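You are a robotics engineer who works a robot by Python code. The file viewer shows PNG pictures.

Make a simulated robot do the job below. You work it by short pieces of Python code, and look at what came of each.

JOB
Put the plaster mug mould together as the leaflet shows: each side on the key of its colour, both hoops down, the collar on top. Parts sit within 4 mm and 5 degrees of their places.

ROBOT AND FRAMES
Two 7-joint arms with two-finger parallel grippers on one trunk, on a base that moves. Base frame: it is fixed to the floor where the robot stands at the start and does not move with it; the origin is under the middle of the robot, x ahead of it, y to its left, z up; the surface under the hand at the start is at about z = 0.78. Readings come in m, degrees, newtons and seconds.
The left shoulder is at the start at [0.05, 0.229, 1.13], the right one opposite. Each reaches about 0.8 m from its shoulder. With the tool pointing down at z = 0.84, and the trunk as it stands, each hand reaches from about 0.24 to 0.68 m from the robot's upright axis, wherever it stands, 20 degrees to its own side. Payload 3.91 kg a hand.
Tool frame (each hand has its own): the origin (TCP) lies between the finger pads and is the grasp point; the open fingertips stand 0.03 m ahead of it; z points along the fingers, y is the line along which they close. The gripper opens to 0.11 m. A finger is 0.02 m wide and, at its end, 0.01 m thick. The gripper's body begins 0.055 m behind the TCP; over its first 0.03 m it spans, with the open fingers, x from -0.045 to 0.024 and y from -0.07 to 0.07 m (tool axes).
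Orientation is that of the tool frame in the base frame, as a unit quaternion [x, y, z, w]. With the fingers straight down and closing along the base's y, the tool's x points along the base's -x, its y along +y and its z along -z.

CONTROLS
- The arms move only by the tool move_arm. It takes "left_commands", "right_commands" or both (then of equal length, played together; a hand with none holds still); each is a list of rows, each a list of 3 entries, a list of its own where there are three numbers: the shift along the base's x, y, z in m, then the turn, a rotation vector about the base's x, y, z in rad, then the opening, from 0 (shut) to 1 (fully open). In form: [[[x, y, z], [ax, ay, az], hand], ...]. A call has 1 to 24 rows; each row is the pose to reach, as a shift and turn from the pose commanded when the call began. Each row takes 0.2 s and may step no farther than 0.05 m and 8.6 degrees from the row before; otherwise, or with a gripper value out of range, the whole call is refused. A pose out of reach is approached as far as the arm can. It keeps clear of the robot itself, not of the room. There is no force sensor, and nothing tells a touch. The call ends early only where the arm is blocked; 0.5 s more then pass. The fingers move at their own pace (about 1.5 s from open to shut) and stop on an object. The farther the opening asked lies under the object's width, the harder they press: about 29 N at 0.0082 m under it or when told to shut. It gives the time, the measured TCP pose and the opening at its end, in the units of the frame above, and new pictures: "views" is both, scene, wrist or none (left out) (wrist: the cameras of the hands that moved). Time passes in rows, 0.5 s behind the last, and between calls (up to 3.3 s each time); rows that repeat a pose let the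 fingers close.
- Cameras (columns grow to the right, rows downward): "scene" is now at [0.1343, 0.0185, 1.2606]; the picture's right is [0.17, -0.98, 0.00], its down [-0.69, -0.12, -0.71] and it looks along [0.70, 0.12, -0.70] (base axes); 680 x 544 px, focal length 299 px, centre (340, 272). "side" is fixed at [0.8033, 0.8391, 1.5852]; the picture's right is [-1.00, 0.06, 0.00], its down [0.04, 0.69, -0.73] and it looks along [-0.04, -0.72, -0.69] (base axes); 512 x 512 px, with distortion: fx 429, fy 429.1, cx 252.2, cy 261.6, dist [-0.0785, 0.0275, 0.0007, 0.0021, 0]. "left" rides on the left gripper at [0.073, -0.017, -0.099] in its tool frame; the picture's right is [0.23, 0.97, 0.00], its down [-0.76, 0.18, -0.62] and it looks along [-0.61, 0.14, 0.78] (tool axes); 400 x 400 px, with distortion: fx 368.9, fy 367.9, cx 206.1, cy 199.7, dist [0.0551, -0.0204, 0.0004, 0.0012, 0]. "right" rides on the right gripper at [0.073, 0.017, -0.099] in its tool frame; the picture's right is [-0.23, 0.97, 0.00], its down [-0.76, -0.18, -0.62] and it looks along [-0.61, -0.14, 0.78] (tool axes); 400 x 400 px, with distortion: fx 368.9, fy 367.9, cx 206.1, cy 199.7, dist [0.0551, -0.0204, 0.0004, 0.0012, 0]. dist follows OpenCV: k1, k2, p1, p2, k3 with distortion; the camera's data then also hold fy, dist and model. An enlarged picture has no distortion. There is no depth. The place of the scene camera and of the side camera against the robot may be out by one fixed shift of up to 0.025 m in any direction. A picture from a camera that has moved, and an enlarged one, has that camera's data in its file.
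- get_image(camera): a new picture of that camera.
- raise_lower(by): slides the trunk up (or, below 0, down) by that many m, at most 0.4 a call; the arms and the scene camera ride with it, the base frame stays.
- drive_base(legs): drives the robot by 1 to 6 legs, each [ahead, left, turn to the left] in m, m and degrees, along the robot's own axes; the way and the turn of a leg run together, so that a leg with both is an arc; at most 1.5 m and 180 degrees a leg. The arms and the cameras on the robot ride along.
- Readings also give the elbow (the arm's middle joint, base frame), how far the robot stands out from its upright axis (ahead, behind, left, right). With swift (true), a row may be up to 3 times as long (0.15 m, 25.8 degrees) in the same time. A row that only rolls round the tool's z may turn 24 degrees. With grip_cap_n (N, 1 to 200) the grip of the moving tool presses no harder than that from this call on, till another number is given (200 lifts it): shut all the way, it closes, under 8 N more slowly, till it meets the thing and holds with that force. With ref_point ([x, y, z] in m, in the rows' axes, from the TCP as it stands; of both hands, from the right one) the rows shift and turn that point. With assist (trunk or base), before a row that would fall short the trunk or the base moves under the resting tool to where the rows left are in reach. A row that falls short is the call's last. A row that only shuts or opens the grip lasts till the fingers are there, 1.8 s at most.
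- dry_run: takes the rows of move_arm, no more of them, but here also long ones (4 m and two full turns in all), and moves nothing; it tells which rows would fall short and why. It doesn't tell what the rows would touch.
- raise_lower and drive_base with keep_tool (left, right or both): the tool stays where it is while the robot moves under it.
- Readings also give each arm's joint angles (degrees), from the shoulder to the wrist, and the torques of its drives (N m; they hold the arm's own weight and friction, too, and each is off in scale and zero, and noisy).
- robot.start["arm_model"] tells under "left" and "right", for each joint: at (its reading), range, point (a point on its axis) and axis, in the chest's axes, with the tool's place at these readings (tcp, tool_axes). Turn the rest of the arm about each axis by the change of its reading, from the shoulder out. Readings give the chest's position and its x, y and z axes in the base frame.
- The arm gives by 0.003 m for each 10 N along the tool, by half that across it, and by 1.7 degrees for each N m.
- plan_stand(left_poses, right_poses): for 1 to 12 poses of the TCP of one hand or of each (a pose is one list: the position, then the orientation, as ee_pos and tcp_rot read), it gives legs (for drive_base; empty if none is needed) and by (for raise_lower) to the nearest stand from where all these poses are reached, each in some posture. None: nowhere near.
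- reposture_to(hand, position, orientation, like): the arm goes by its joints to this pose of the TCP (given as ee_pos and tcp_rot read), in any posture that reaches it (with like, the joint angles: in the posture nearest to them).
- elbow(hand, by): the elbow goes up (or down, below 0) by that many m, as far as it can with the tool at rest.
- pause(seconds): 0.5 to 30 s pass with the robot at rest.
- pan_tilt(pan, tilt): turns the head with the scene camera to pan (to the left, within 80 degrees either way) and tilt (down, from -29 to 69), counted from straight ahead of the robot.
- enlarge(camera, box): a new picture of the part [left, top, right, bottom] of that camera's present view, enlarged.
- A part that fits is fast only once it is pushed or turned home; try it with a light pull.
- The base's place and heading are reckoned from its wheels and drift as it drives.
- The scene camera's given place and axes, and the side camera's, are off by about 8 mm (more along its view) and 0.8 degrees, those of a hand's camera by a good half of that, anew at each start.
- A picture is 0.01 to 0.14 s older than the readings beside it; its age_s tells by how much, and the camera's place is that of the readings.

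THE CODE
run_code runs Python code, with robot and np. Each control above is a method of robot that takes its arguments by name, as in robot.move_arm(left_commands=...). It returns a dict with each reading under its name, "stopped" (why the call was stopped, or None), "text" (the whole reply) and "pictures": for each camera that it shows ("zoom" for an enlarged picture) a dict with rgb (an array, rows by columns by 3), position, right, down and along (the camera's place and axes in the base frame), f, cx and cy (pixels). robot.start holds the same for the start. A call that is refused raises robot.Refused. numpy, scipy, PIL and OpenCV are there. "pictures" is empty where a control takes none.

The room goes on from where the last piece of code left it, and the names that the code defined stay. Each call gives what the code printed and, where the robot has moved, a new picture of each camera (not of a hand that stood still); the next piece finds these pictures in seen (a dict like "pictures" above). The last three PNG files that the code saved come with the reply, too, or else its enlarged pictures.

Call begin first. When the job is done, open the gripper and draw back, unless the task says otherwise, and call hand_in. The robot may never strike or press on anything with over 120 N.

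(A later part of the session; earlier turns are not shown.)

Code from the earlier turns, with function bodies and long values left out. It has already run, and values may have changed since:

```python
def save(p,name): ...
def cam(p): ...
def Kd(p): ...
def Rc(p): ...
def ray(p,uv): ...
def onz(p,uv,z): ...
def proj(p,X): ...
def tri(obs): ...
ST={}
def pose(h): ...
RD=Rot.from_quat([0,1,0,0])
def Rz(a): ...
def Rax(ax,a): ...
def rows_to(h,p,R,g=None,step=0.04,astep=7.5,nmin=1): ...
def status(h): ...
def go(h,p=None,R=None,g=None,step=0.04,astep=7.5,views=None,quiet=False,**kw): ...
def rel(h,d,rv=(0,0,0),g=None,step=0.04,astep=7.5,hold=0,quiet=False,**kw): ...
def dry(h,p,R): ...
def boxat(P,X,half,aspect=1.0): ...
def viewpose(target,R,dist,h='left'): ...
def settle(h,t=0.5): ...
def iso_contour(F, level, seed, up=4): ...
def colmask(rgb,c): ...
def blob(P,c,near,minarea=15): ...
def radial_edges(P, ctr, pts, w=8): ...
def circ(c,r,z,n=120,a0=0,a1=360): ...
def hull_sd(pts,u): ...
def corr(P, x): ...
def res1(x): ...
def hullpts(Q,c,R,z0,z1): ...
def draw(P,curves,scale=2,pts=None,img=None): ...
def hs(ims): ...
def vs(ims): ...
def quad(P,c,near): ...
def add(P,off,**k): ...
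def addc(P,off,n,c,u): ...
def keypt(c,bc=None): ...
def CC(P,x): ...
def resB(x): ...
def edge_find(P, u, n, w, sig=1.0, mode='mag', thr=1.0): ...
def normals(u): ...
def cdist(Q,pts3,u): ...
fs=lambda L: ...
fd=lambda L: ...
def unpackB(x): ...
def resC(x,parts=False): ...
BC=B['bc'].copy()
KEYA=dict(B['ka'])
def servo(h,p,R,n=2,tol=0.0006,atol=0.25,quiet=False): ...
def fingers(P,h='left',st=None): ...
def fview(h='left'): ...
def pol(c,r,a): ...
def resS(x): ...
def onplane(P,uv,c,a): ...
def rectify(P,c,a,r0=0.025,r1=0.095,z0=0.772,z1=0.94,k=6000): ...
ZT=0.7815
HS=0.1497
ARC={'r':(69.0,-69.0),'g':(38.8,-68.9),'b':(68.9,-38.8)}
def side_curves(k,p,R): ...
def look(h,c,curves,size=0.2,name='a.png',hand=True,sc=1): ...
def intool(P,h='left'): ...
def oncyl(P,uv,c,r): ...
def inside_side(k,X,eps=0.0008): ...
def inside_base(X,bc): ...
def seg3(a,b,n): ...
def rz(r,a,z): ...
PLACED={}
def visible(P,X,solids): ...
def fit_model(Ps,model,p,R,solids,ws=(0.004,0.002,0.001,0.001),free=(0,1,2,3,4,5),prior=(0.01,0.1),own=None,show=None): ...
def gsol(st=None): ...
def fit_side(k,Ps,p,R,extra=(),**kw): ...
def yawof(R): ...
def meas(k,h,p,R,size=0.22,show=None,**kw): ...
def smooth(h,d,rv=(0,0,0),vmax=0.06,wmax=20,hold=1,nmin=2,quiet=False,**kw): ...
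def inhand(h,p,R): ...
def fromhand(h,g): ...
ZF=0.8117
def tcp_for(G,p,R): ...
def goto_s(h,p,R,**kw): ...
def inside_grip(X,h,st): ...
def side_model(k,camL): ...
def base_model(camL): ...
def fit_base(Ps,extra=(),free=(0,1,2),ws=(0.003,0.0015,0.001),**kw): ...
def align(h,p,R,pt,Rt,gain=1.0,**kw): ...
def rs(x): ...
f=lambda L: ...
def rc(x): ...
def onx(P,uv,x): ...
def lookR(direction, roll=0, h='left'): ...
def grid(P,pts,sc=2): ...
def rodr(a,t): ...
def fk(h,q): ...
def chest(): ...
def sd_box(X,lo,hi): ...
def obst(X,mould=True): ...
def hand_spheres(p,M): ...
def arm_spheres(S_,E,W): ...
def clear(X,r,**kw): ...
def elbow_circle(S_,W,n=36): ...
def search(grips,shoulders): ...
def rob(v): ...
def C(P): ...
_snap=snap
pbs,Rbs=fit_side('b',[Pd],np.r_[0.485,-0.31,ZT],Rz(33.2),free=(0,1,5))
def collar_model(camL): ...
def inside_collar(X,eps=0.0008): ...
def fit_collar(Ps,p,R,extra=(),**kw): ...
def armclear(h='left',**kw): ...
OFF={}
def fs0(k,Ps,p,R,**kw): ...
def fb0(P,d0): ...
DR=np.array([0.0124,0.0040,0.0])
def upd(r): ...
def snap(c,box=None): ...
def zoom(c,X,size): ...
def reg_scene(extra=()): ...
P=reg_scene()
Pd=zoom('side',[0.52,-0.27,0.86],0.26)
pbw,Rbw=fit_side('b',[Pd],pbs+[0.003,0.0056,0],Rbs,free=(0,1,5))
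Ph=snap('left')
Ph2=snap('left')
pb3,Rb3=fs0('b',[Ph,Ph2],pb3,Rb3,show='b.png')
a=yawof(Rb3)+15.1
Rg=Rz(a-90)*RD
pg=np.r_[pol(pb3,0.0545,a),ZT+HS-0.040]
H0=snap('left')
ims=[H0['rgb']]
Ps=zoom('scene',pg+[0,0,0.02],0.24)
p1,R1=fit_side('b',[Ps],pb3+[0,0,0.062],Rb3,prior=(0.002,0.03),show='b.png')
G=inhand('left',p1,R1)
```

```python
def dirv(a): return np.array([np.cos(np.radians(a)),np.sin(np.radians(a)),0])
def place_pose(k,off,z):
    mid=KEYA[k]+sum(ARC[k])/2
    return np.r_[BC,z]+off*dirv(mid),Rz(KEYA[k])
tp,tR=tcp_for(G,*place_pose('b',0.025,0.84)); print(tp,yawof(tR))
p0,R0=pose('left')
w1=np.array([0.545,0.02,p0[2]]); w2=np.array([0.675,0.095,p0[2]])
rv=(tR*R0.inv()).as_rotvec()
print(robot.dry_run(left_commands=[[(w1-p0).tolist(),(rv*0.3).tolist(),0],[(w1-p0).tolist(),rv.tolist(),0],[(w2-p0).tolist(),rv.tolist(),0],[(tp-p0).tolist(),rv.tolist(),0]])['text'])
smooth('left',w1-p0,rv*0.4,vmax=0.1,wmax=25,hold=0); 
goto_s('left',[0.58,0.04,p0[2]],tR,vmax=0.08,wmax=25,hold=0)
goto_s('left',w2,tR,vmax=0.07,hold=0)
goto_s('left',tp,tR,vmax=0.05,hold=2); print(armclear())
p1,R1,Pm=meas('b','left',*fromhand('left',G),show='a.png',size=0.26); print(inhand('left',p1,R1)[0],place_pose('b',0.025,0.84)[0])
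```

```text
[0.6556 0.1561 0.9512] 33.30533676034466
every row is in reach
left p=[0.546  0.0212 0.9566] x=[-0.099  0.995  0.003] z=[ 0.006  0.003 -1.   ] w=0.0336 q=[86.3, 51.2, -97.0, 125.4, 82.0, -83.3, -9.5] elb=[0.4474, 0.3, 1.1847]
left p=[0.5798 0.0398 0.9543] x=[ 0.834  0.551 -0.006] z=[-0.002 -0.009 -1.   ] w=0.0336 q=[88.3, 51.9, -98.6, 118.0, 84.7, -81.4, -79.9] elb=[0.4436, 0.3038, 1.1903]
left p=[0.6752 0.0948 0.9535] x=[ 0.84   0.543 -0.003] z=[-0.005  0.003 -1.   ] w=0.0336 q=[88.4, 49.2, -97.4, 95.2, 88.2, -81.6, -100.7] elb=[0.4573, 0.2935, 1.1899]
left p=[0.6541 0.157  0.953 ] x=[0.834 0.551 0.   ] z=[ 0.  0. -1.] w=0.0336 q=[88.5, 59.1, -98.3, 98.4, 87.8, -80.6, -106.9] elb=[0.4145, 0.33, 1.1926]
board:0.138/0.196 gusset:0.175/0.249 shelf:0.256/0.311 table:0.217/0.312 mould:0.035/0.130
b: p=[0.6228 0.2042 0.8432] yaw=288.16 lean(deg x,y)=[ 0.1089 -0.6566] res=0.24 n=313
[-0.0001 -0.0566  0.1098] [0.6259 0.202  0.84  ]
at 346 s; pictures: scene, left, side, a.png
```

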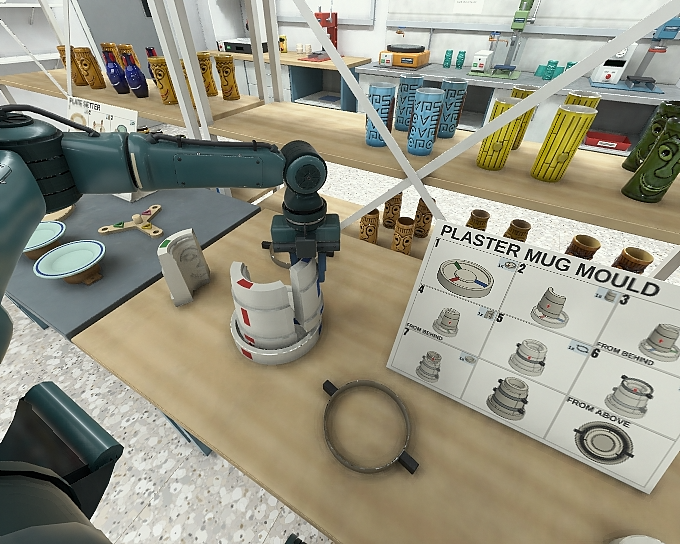

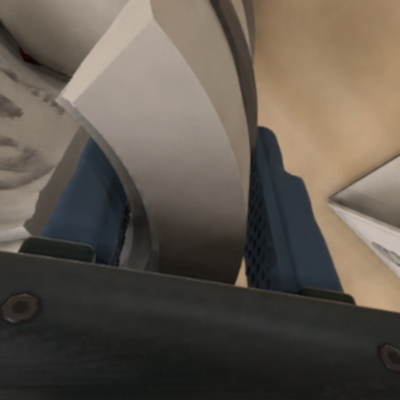

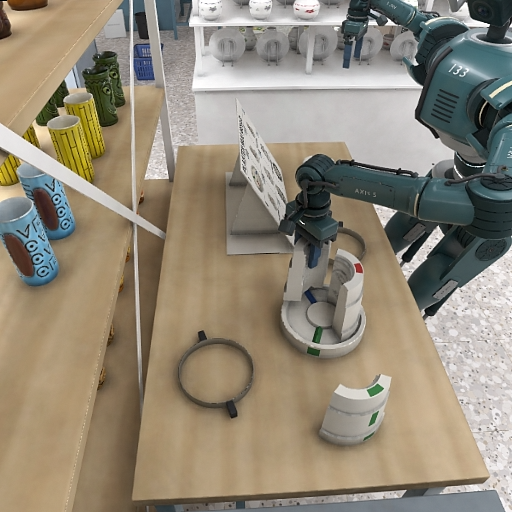

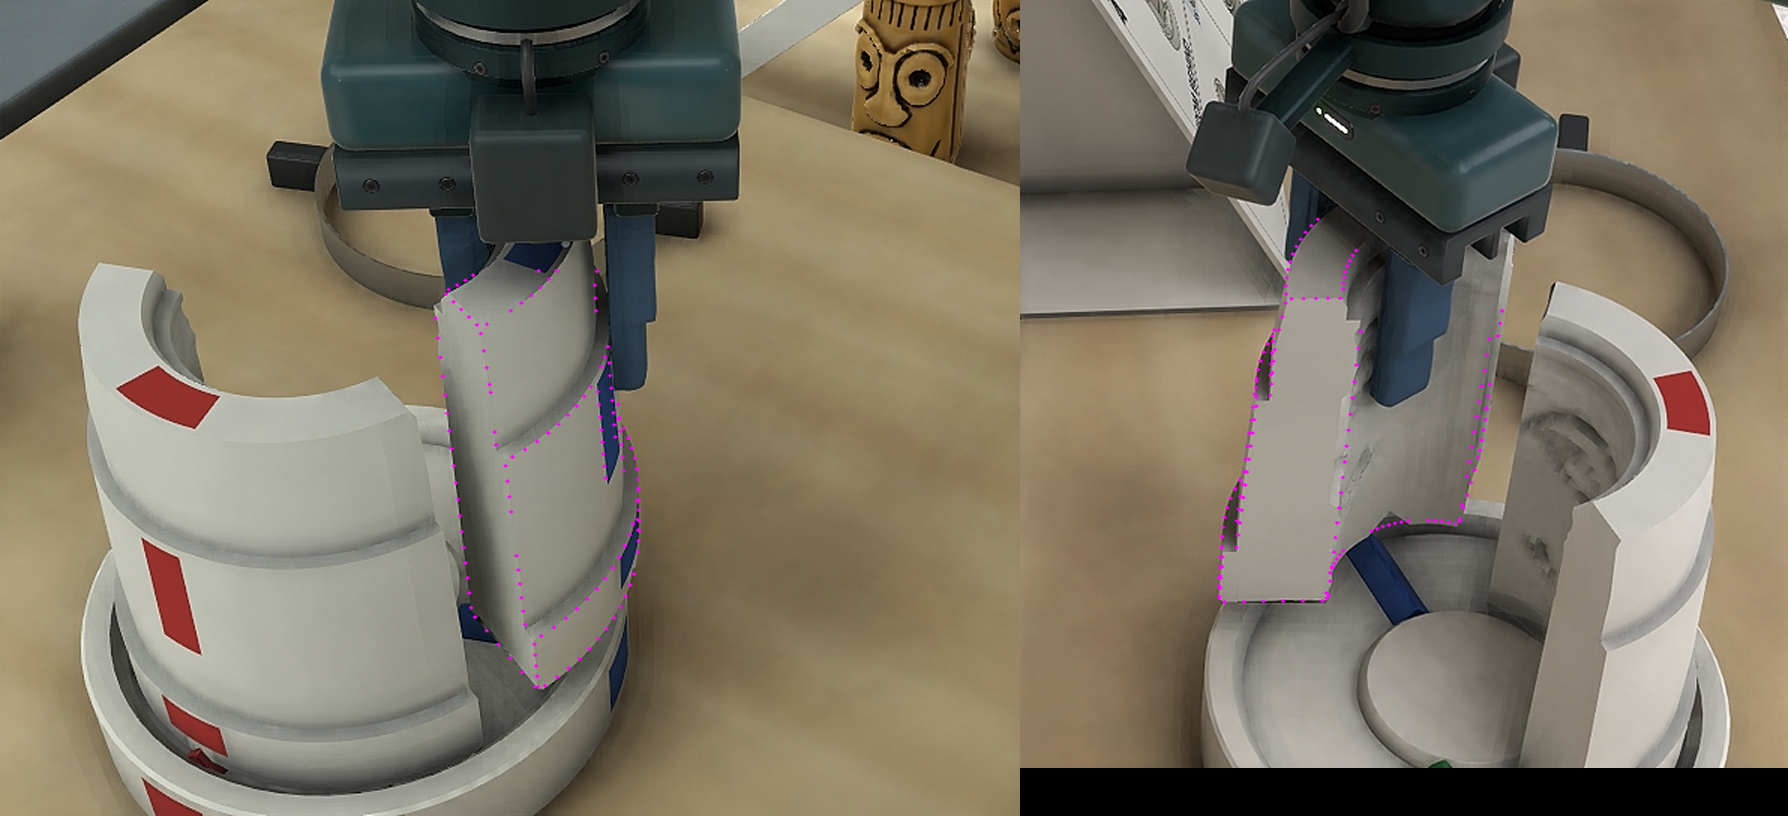

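```python
def report(k,p,R,off=0):
    mid=KEYA[k]+sum(ARC[k])/2; u=dirv(mid); t=dirv(mid+90)
    out=[]
    for nm,X in (('foot mid',rz(0.06,sum(ARC[k])/2,0)),('top mid',rz(0.06,sum(ARC[k])/2,HS))):
        e=(p+R.apply(X))-(np.r_[BC,ZF]+Rz(KEYA[k]).apply(X)); out.append(f'{nm}: out {e@u*1000:.1f} ccw {e@t*1000:.1f} up {e[2]*1000:.1f}')
    print(' | '.join(out),'| dyaw',round((yawof(R)-KEYA[k]+180)%360-180,2))
pt,Rt=place_pose('b',0.005,0.826)
align('left',p1,R1,pt,Rt)
p1,R1,Pm=meas('b','left',pt,Rt,show='a.png',size=0.24); report('b',p1,R1)
for P in Pm: print(fit_base([P],[lambda Y:inside_side('b',(Y-p1)@R1.as_matrix(),-0.001)],free=(0,1)))
```

```text
left p=[0.648  0.1732 0.9379] x=[ 0.83   0.558 -0.003] z=[ 0.003 -0.01  -1.   ] w=0.0336 q=[86.5, 61.7, -98.6, 98.6, 86.8, -78.2, -108.7] elb=[0.401, 0.3367, 1.1884]
b: p=[0.6158 0.2191 0.8263] yaw=288.25 lean(deg x,y)=[ 0.0265 -0.041 ] res=0.25 n=308
foot mid: out 5.2 ccw 0.5 up 14.5 | top mid: out 5.3 ccw 0.5 up 14.5 | dyaw -0.64
(array([-0.0001, -0.0001,  0.    ]), np.float64(0.07751474960550424), 87)
(array([0.0004, 0.    , 0.    ]), np.float64(0.08801821761804958), 74)
at 349 s; pictures: scene, left, side, a.png
```

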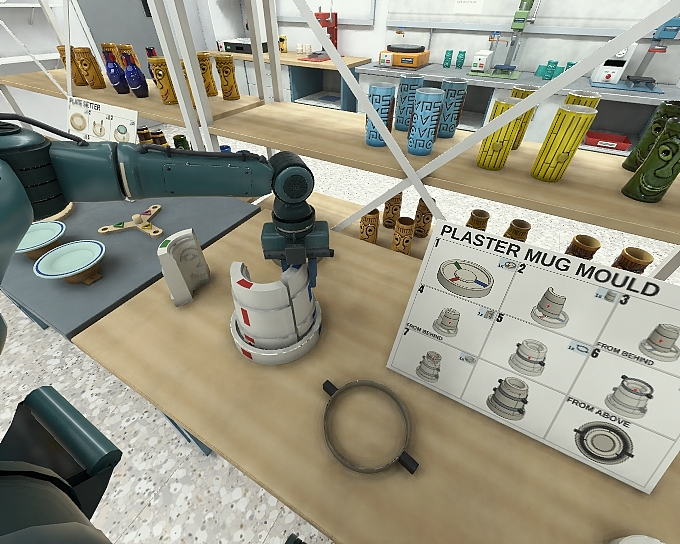

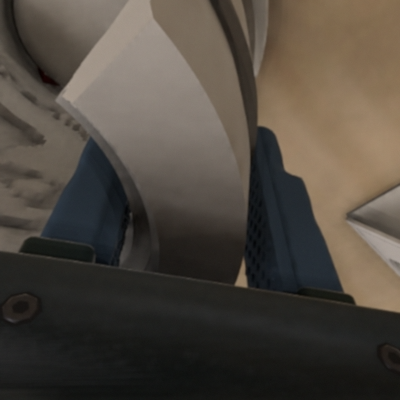

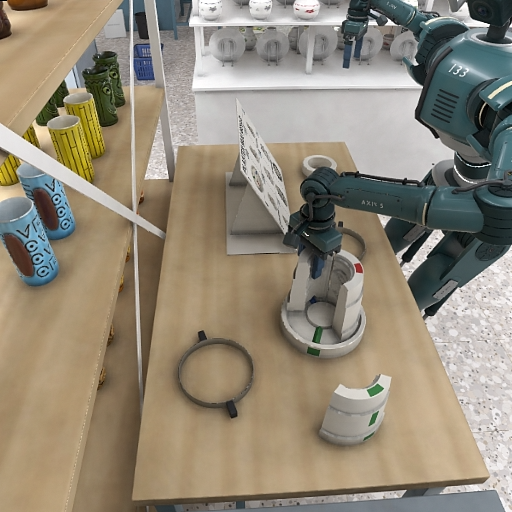

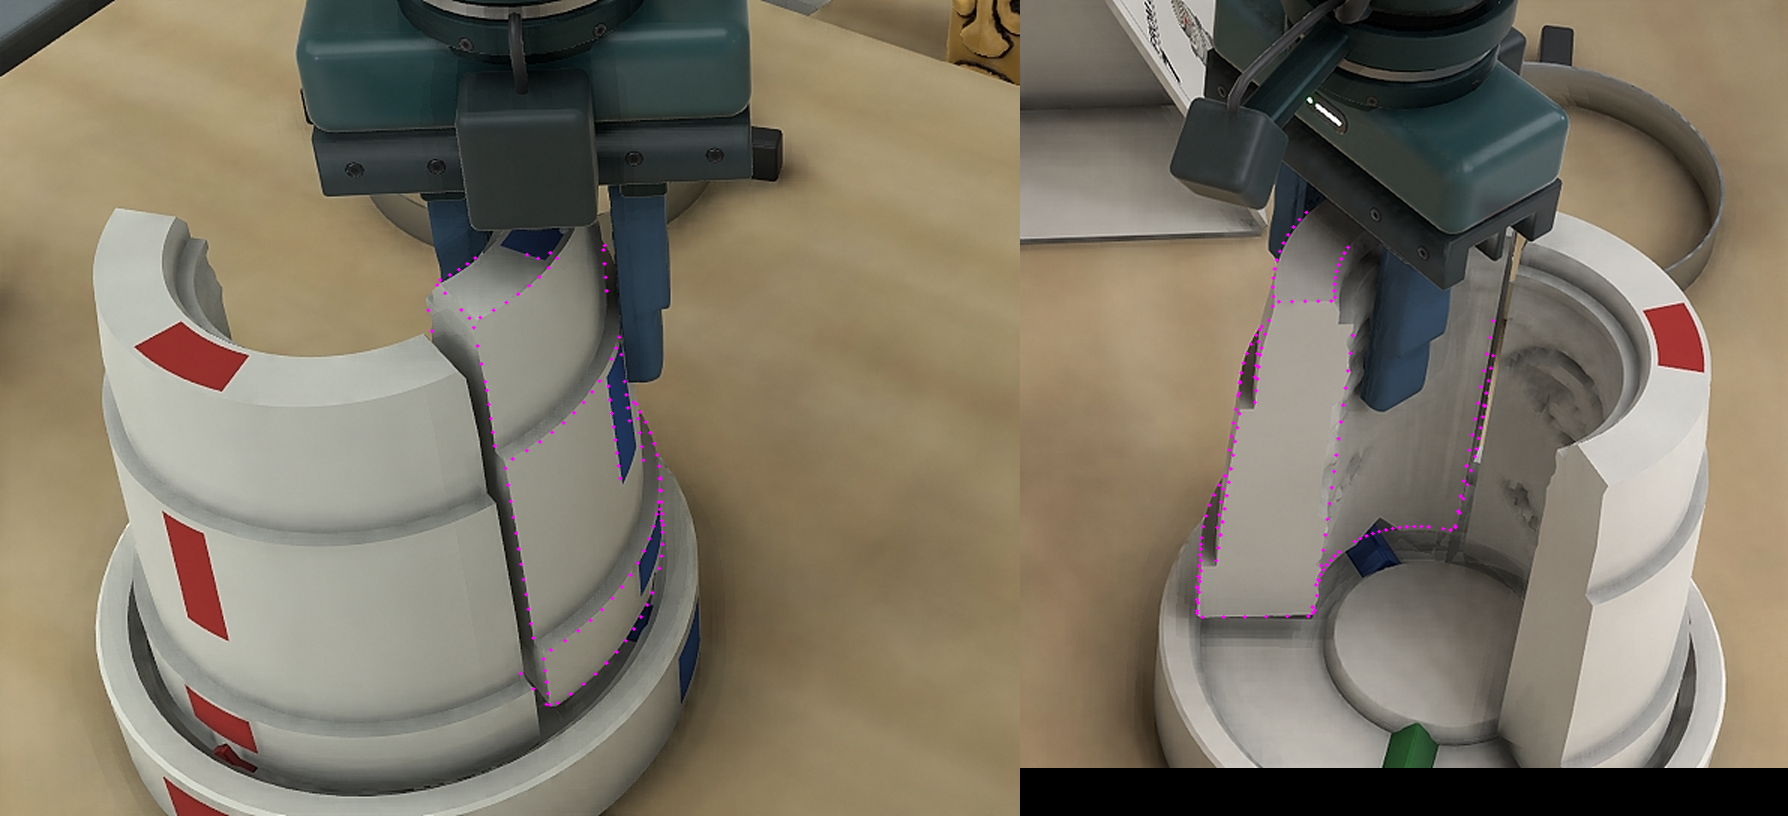

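```python
pt,Rt=place_pose('b',0.0013,0.8225); Rt=Rz(-0.3)*Rt
align('left',p1,R1,pt,Rt,vmax=0.01)
p1,R1,Pm=meas('b','left',pt,Rt,size=0.24); report('b',p1,R1); print(ST['left_joint torques'])
pt,Rt=place_pose('b',0.0008,0.815); Rt=Rz(-0.3)*Rt
align('left',p1,R1,pt,R1,vmax=0.01)
p1,R1,Pm=meas('b','left',pt,Rt,show='a.png',size=0.24); report('b',p1,R1); print(ST['left_joint torques'])
```

```text
left p=[0.6448 0.1741 0.9331] x=[ 0.825  0.566 -0.004] z=[ 0.008 -0.019 -1.   ] w=0.0336 q=[85.9, 62.6, -98.6, 99.2, 86.7, -77.3, -108.5] elb=[0.3971, 0.3412, 1.1838]
b: p=[0.6128 0.2209 0.822 ] yaw=288.12 lean(deg x,y)=[-0.152   0.3082] res=0.21 n=285
foot mid: out 2.0 ccw -1.1 up 10.6 | top mid: out 1.1 ccw -1.0 up 10.6 | dyaw -0.77
[10.92, 0.48, 7.06, 0.07, 0.13, -0.25, 0.03]
left p=[0.6446 0.1773 0.9242] x=[ 0.825  0.566 -0.004] z=[ 0.008 -0.019 -1.   ] w=0.0336 q=[85.0, 62.6, -98.8, 98.8, 86.2, -76.3, -108.7] elb=[0.3981, 0.3369, 1.1824]
b: p=[0.6125 0.222  0.8142] yaw=288.33 lean(deg x,y)=[-0.1823  0.3954] res=0.25 n=279
foot mid: out 0.9 ccw -0.5 up 3.0 | top mid: out -0.2 ccw -0.4 up 3.0 | dyaw -0.56
[10.69, 1.32, 7.01, 0.37, 0.06, -0.32, 0.0]
at 352 s; pictures: scene, left, side, a.png
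```

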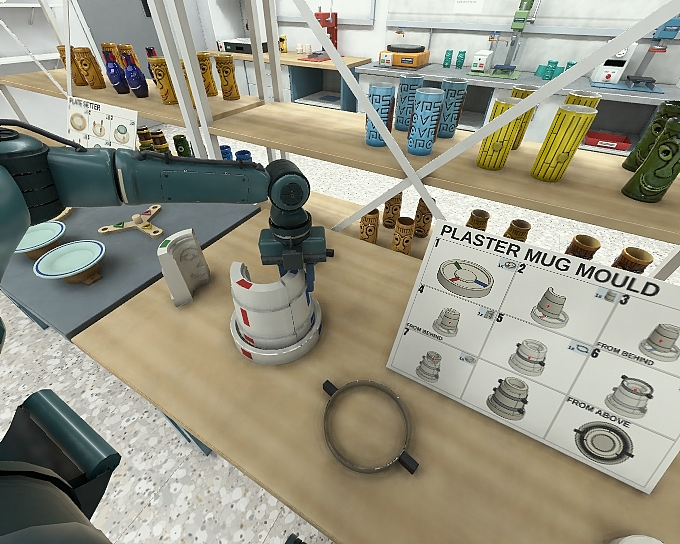

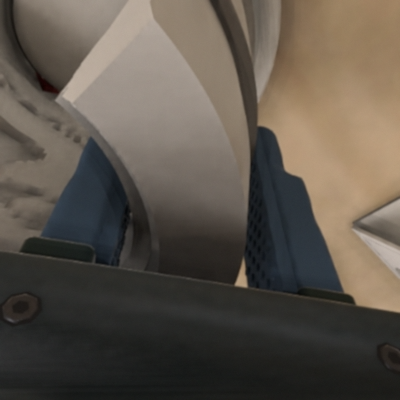

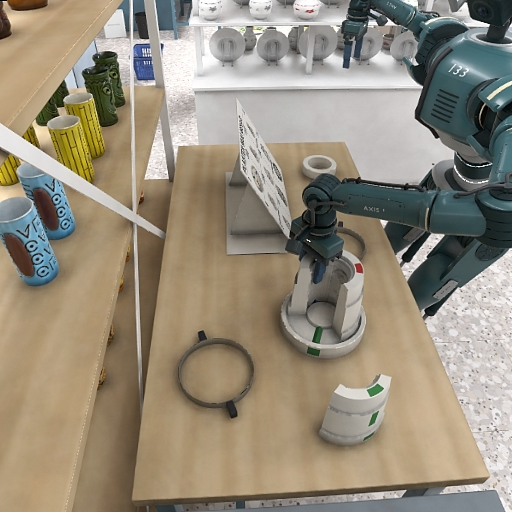

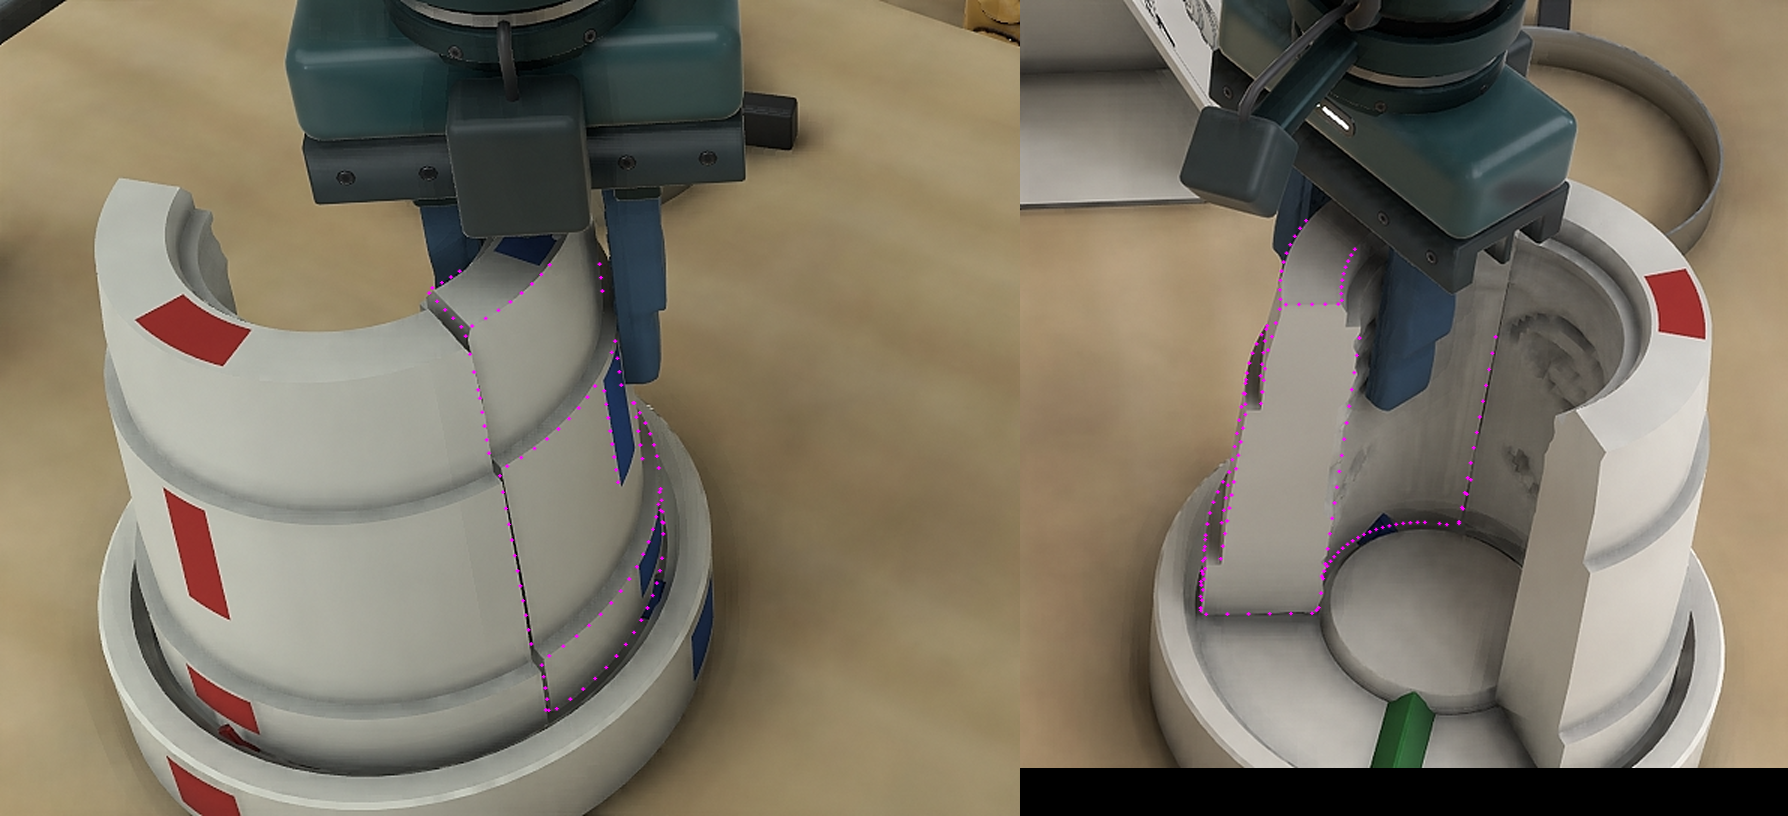

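```python
smooth('left',[0,0.0002,-0.0058],vmax=0.008,hold=2)
p1,R1,Pm=meas('b','left',np.r_[p1[:2],ZF],R1,size=0.24); report('b',p1,R1); print(ST['left_joint torques'])
if p1[2]<ZF+0.0012:
    rel('left',[0,0,0],g=0.36,hold=1,quiet=True)
    rel('left',[0,0,0],g=0.48,hold=1)
    smooth('left',[0,0,0.12],vmax=0.08)
    goto_s('left',[0.60,0.36,1.08],Rz(-60)*RD,vmax=0.15,wmax=35)
    p1,R1,Pm=meas('b','left',np.r_[p1[:2],ZF],Rz(yawof(R1)),show='a.png',size=0.26); report('b',p1,R1)
    PLACED['b']=(p1,R1)
    report('r',*fit_side('r',Pm,*PLACED['r']))
```

```text
left p=[0.6442 0.1766 0.9227] x=[ 0.823  0.569 -0.   ] z=[ 0.008 -0.012 -1.   ] w=0.0336 q=[84.6, 62.4, -98.9, 98.6, 85.7, -76.1, -108.6] elb=[0.3958, 0.3394, 1.1808]
b: p=[0.6119 0.223  0.8115] yaw=288.34 lean(deg x,y)=[-0.1851  0.0676] res=0.22 n=275
foot mid: out -0.3 ccw -0.4 up -0.0 | top mid: out -0.7 ccw -0.7 up -0.0 | dyaw -0.54
[8.57, 1.39, 5.09, 0.4, 0.01, 0.1, 0.05]
left p=[0.6435 0.177  0.9208] x=[ 0.823  0.569 -0.   ] z=[ 0.008 -0.012 -1.   ] w=0.0528 q=[84.3, 62.4, -99.0, 98.6, 85.6, -75.8, -108.6] elb=[0.3976, 0.339, 1.1789]
left p=[0.6443 0.1769 1.0409] x=[ 0.823  0.569 -0.   ] z=[ 0.008 -0.012 -1.   ] w=0.0528 q=[96.2, 64.0, -92.6, 100.7, 93.6, -91.6, -108.7] elb=[0.3897, 0.3439, 1.2166]
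left p=[0.5977 0.3595 1.0794] x=[-0.5    0.866 -0.003] z=[ 0.007  0.    -1.   ] w=0.0528 q=[102.5, 81.4, -91.7, 88.4, 91.5, -100.2, -52.9] elb=[0.3006, 0.3775, 1.215]
b: p=[0.6121 0.2232 0.8114] yaw=288.01 lean(deg x,y)=[-0.0868 -0.2565] res=0.25 n=401
foot mid: out -0.3 ccw -0.5 up -0.5 | top mid: out 0.1 ccw -1.1 up -0.5 | dyaw -0.88
r: p=[0.6108 0.2221 0.8115] yaw=176.94 lean(deg x,y)=[-0.0769 -0.6124] res=0.27 n=376
foot mid: out 1.1 ccw -1.1 up -0.2 | top mid: out 1.3 ccw 0.5 up -0.2 | dyaw -1.61
at 363 s; pictures: scene, left, side, a.png
```

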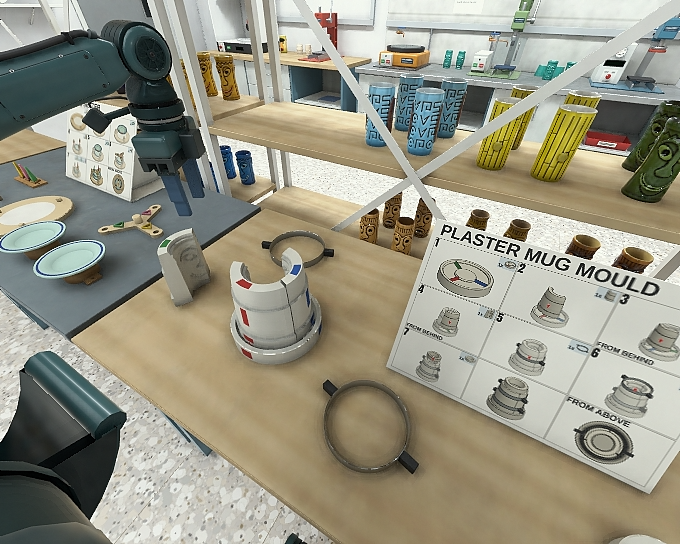

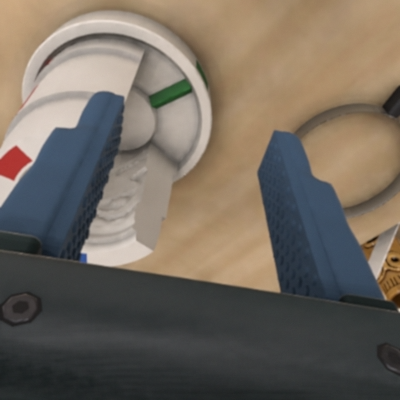

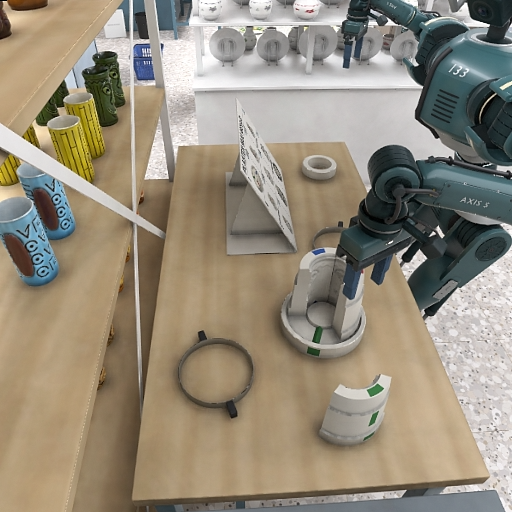

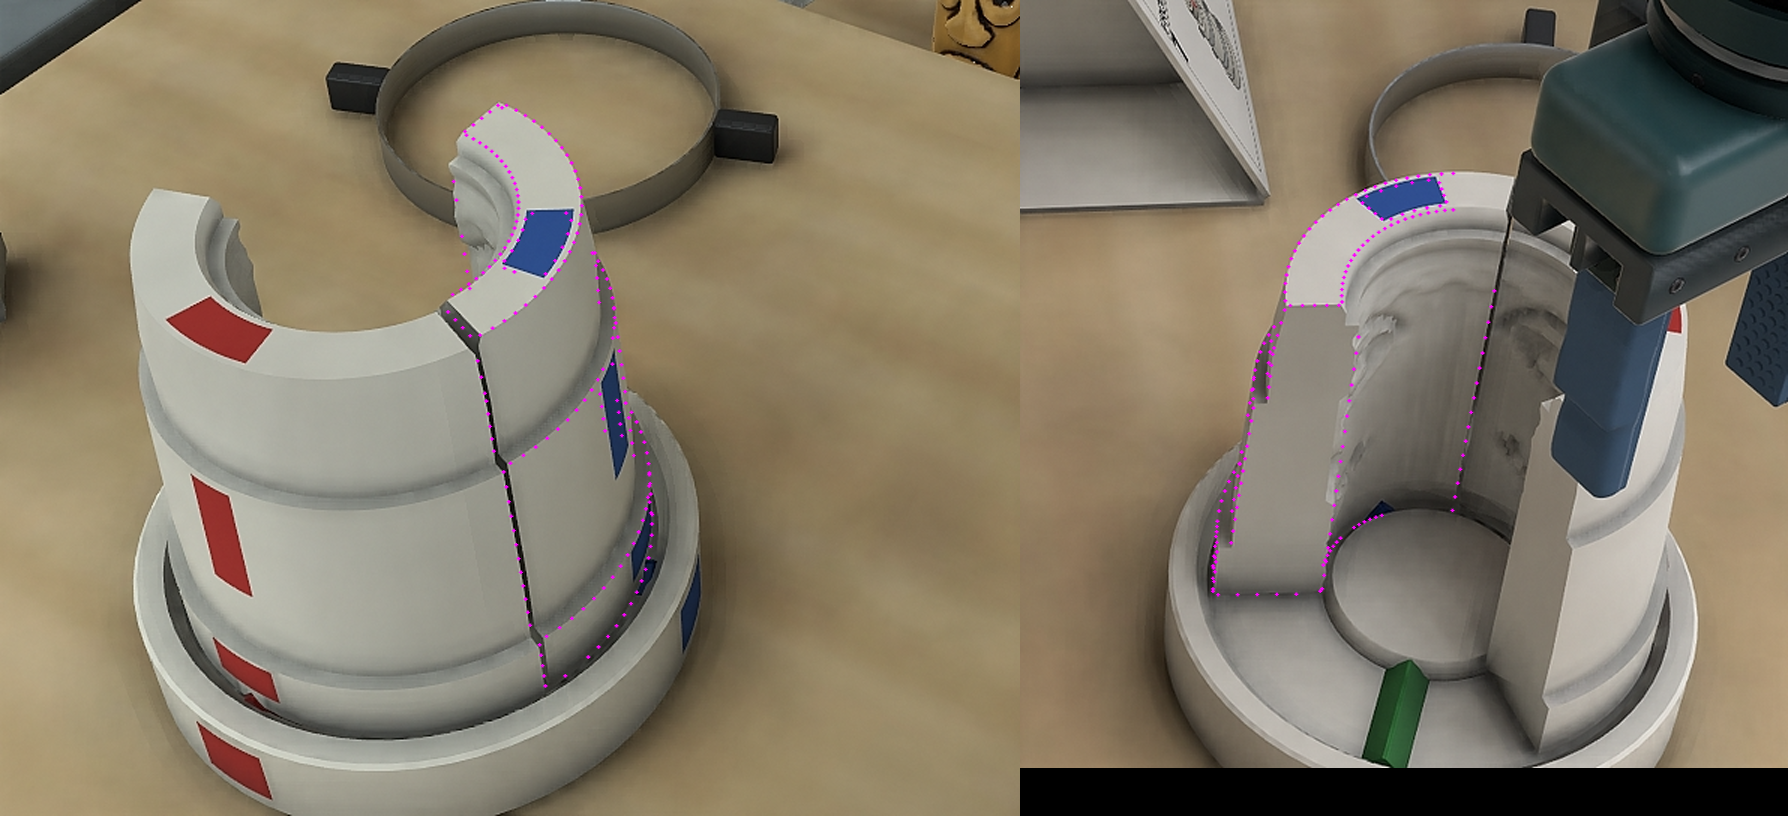

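```python
PLACED['r']=(np.array([0.6110,0.2222,ZF]),Rz(177.2))
pgw=np.array([0.6086,0.434,ZT]);Rgw=Rz(117.1)
def grip_pose(k,p,R):
    a=yawof(R)+sum(ARC[k])/2; return np.r_[pol(p,0.0545,a),ZT+HS-0.040],Rz(a-90)*RD
pg,Rg=grip_pose('g',pgw,Rgw); print(pg,dry('left',pg,Rg))
rel('left',[0,0,0],g=0.52,quiet=True)
goto_s('left',pg+[-0.02,-0.005,0.13],Rg,vmax=0.15,wmax=35)
Ph=snap('left'); pg3,Rg3=fs0('g',[Ph],pgw,Rgw)
pg,Rg=grip_pose('g',pg3,Rg3)
goto_s('left',pg+[0,0,0.082],Rg,vmax=0.06)
Ph2=snap('left'); pg3,Rg3=fs0('g',[Ph,Ph2],pg3,Rg3,show='b.png')
pg,Rg=grip_pose('g',pg3,Rg3); print(pg)
Ps=look('left',pg+[0,0,0.03],side_curves('g',pg3,Rg3)+fingers(None,'left',ST),size=0.25)
```

```text
[0.5973 0.4873 0.8912] every row is in reach
left p=[0.5802 0.4828 1.0214] x=[-0.978 -0.207  0.001] z=[ 0.001 -0.01  -1.   ] w=0.0576 q=[93.0, 82.3, -91.3, 65.3, 90.1, -92.0, -5.1] elb=[0.2989, 0.375, 1.205]
g [0.6082 0.4329 0.7815] 117.53 0.12 174
left p=[0.594  0.4851 0.9731] x=[-0.977 -0.213  0.002] z=[-0.002  0.004 -1.   ] w=0.0576 q=[86.3, 78.6, -93.4, 60.7, 92.7, -83.6, -5.7] elb=[0.32, 0.375, 1.1982]
g [0.6075 0.4325 0.7815] 117.93 0.18 313
[0.5954 0.4856 0.8912]
at 369 s; pictures: scene, left, side, b.png, a.png
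```

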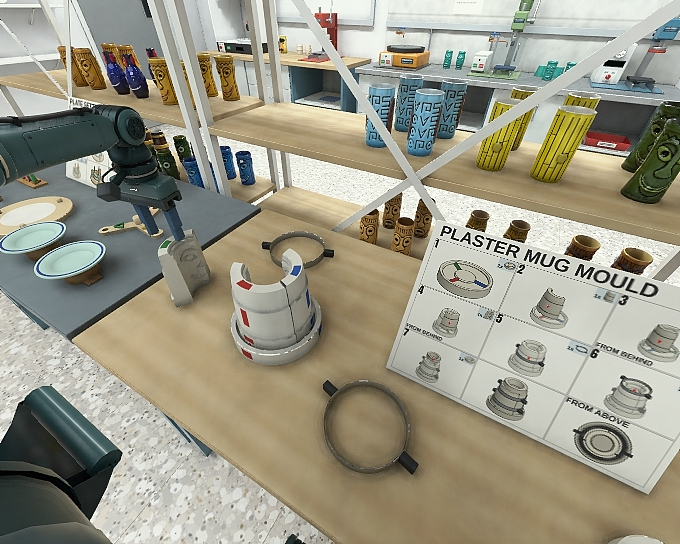

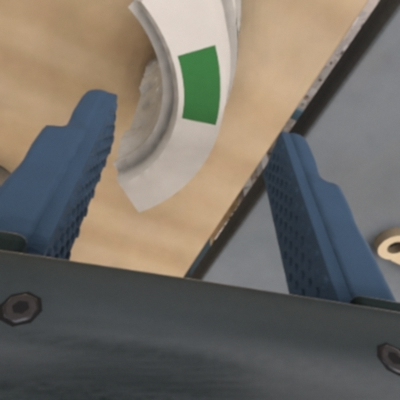

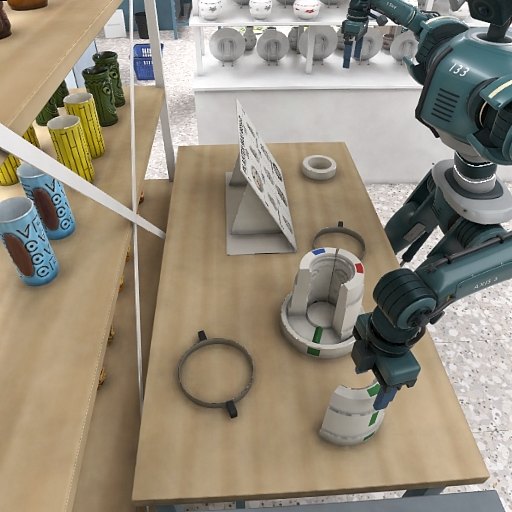

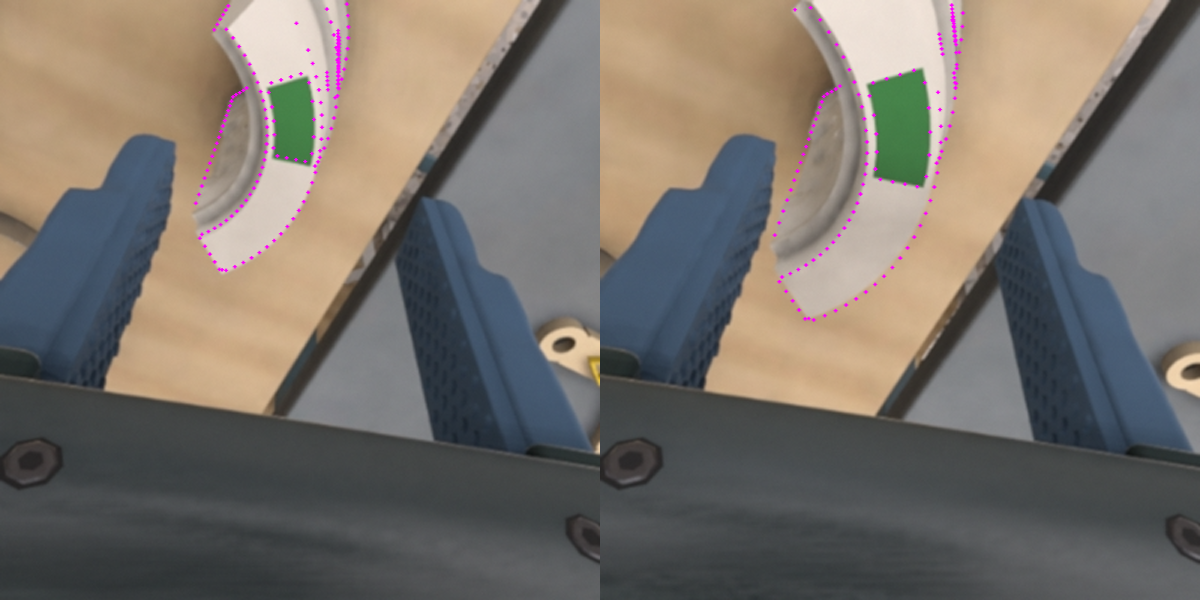

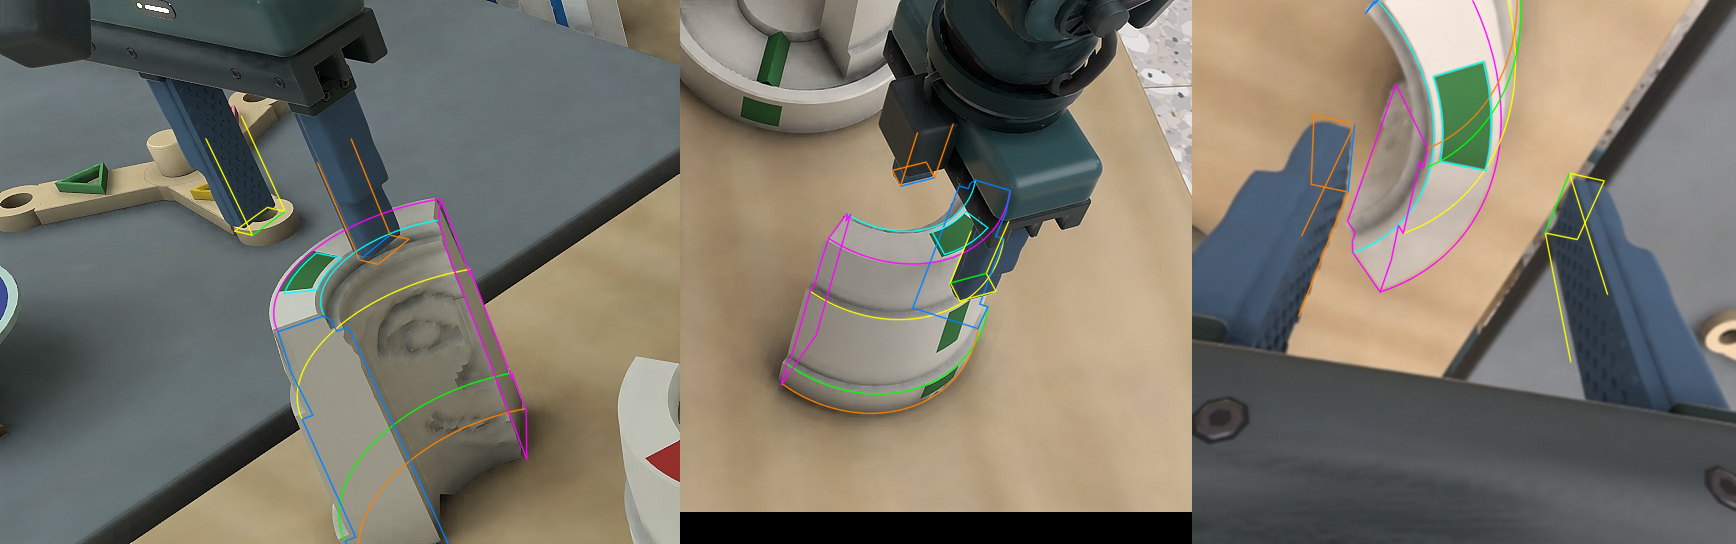

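```python
smooth('left',[0.001,0.0005,-0.0815],vmax=0.06); print(pg,ST['left_joint torques'])
rel('left',[0,0,0],g=0.40,quiet=True)
rel('left',[0,0,0],g=0.0,hold=4); print(ST['left_joint torques'])
H0=snap('left');ims=[H0['rgb']];ok=True
for dz in (0.008,0.015,0.037):
    smooth('left',[0,0,dz],vmax=0.02,hold=3); ims.append(snap('left')['rgb'])
    if abs(ST['left_grip_width']-H0['st']['left_grip_width'])>0.001: print('width changed');ok=False;break
save(hs(ims),'b.png')
if ok:
    p1,R1,Pm=meas('g','left',pg3+[0,0,0.06],Rg3,prior=(0.003,0.03)); G=inhand('left',p1,R1); print(G[0])
    if abs(G[0][2]-0.11)<0.004:
        tp,tR=tcp_for(G,*place_pose('g',0.09,0.84)); print(tp,dry('left',tp,tR))
        goto_s('left',tp,tR,vmax=0.07,wmax=20,hold=0)
        tp,tR=tcp_for(G,*place_pose('g',0.025,0.84))
        goto_s('left',tp,tR,vmax=0.04,hold=2)
        p1,R1,Pm=meas('g','left',*fromhand('left',G),show='a.png',size=0.26); report('g',p1,R1)
```

```text
left p=[0.5971 0.4865 0.8908] x=[-0.977 -0.213 -0.   ] z=[-0.     0.004 -1.   ] w=0.0576 q=[74.7, 74.4, -94.9, 54.9, 98.0, -71.6, -8.2] elb=[0.3372, 0.3676, 1.1702]
[0.5954 0.4856 0.8912] [6.94, 6.73, 4.48, -1.14, -0.02, -0.07, 0.04]
left p=[0.597  0.4866 0.8907] x=[-0.977 -0.215  0.002] z=[-0.002  0.004 -1.   ] w=0.0337 q=[74.7, 74.4, -94.9, 55.1, 97.8, -71.6, -7.9] elb=[0.3367, 0.3664, 1.1717]
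[6.99, 4.93, 4.2, -1.97, 0.02, -0.04, 0.01]
left p=[0.5968 0.4869 0.8987] x=[-0.977 -0.215  0.004] z=[-0.004  0.002 -1.   ] w=0.0337 q=[75.7, 75.0, -94.4, 55.7, 97.2, -72.9, -7.8] elb=[0.333, 0.3703, 1.1784]
left p=[0.5957 0.4867 0.9137] x=[-0.977 -0.215  0.004] z=[-0.004  0.002 -1.   ] w=0.0337 q=[77.3, 76.1, -93.5, 57.3, 95.9, -75.0, -7.2] elb=[0.329, 0.371, 1.1812]
left p=[0.5972 0.4867 0.9507] x=[-0.977 -0.215  0.004] z=[-0.004  0.002 -1.   ] w=0.0337 q=[81.2, 77.7, -91.1, 59.4, 93.1, -80.7, -6.2] elb=[0.3211, 0.3704, 1.1912]
g: p=[0.6047 0.432  0.8415] yaw=115.95 lean(deg x,y)=[0.4686 1.0294] res=0.21 n=230
[ 0.0041 -0.0553  0.109 ]
[0.6985 0.3371 0.9501] every row is in reach
left p=[0.6981 0.3374 0.9498] x=[-0.821  0.571 -0.007] z=[ 0.016  0.012 -1.   ] w=0.0337 q=[83.2, 62.6, -91.8, 67.3, 89.4, -80.7, -29.8] elb=[0.3961, 0.338, 1.1853]
left p=[0.658  0.285  0.9515] x=[-0.819  0.574 -0.01 ] z=[ 0.02  0.01 -1.  ] w=0.0337 q=[82.3, 68.9, -91.2, 86.8, 86.8, -80.5, -16.8] elb=[0.3689, 0.356, 1.1849]
g: p=[0.6271 0.2403 0.8407] yaw=70.06 lean(deg x,y)=[-0.7141 -0.0323] res=0.25 n=226
foot mid: out 23.1 ccw -0.4 up 29.4 | top mid: out 22.0 ccw 1.1 up 29.4 | dyaw 1.36
at 388 s; pictures: scene, left, side, b.png, a.png
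```

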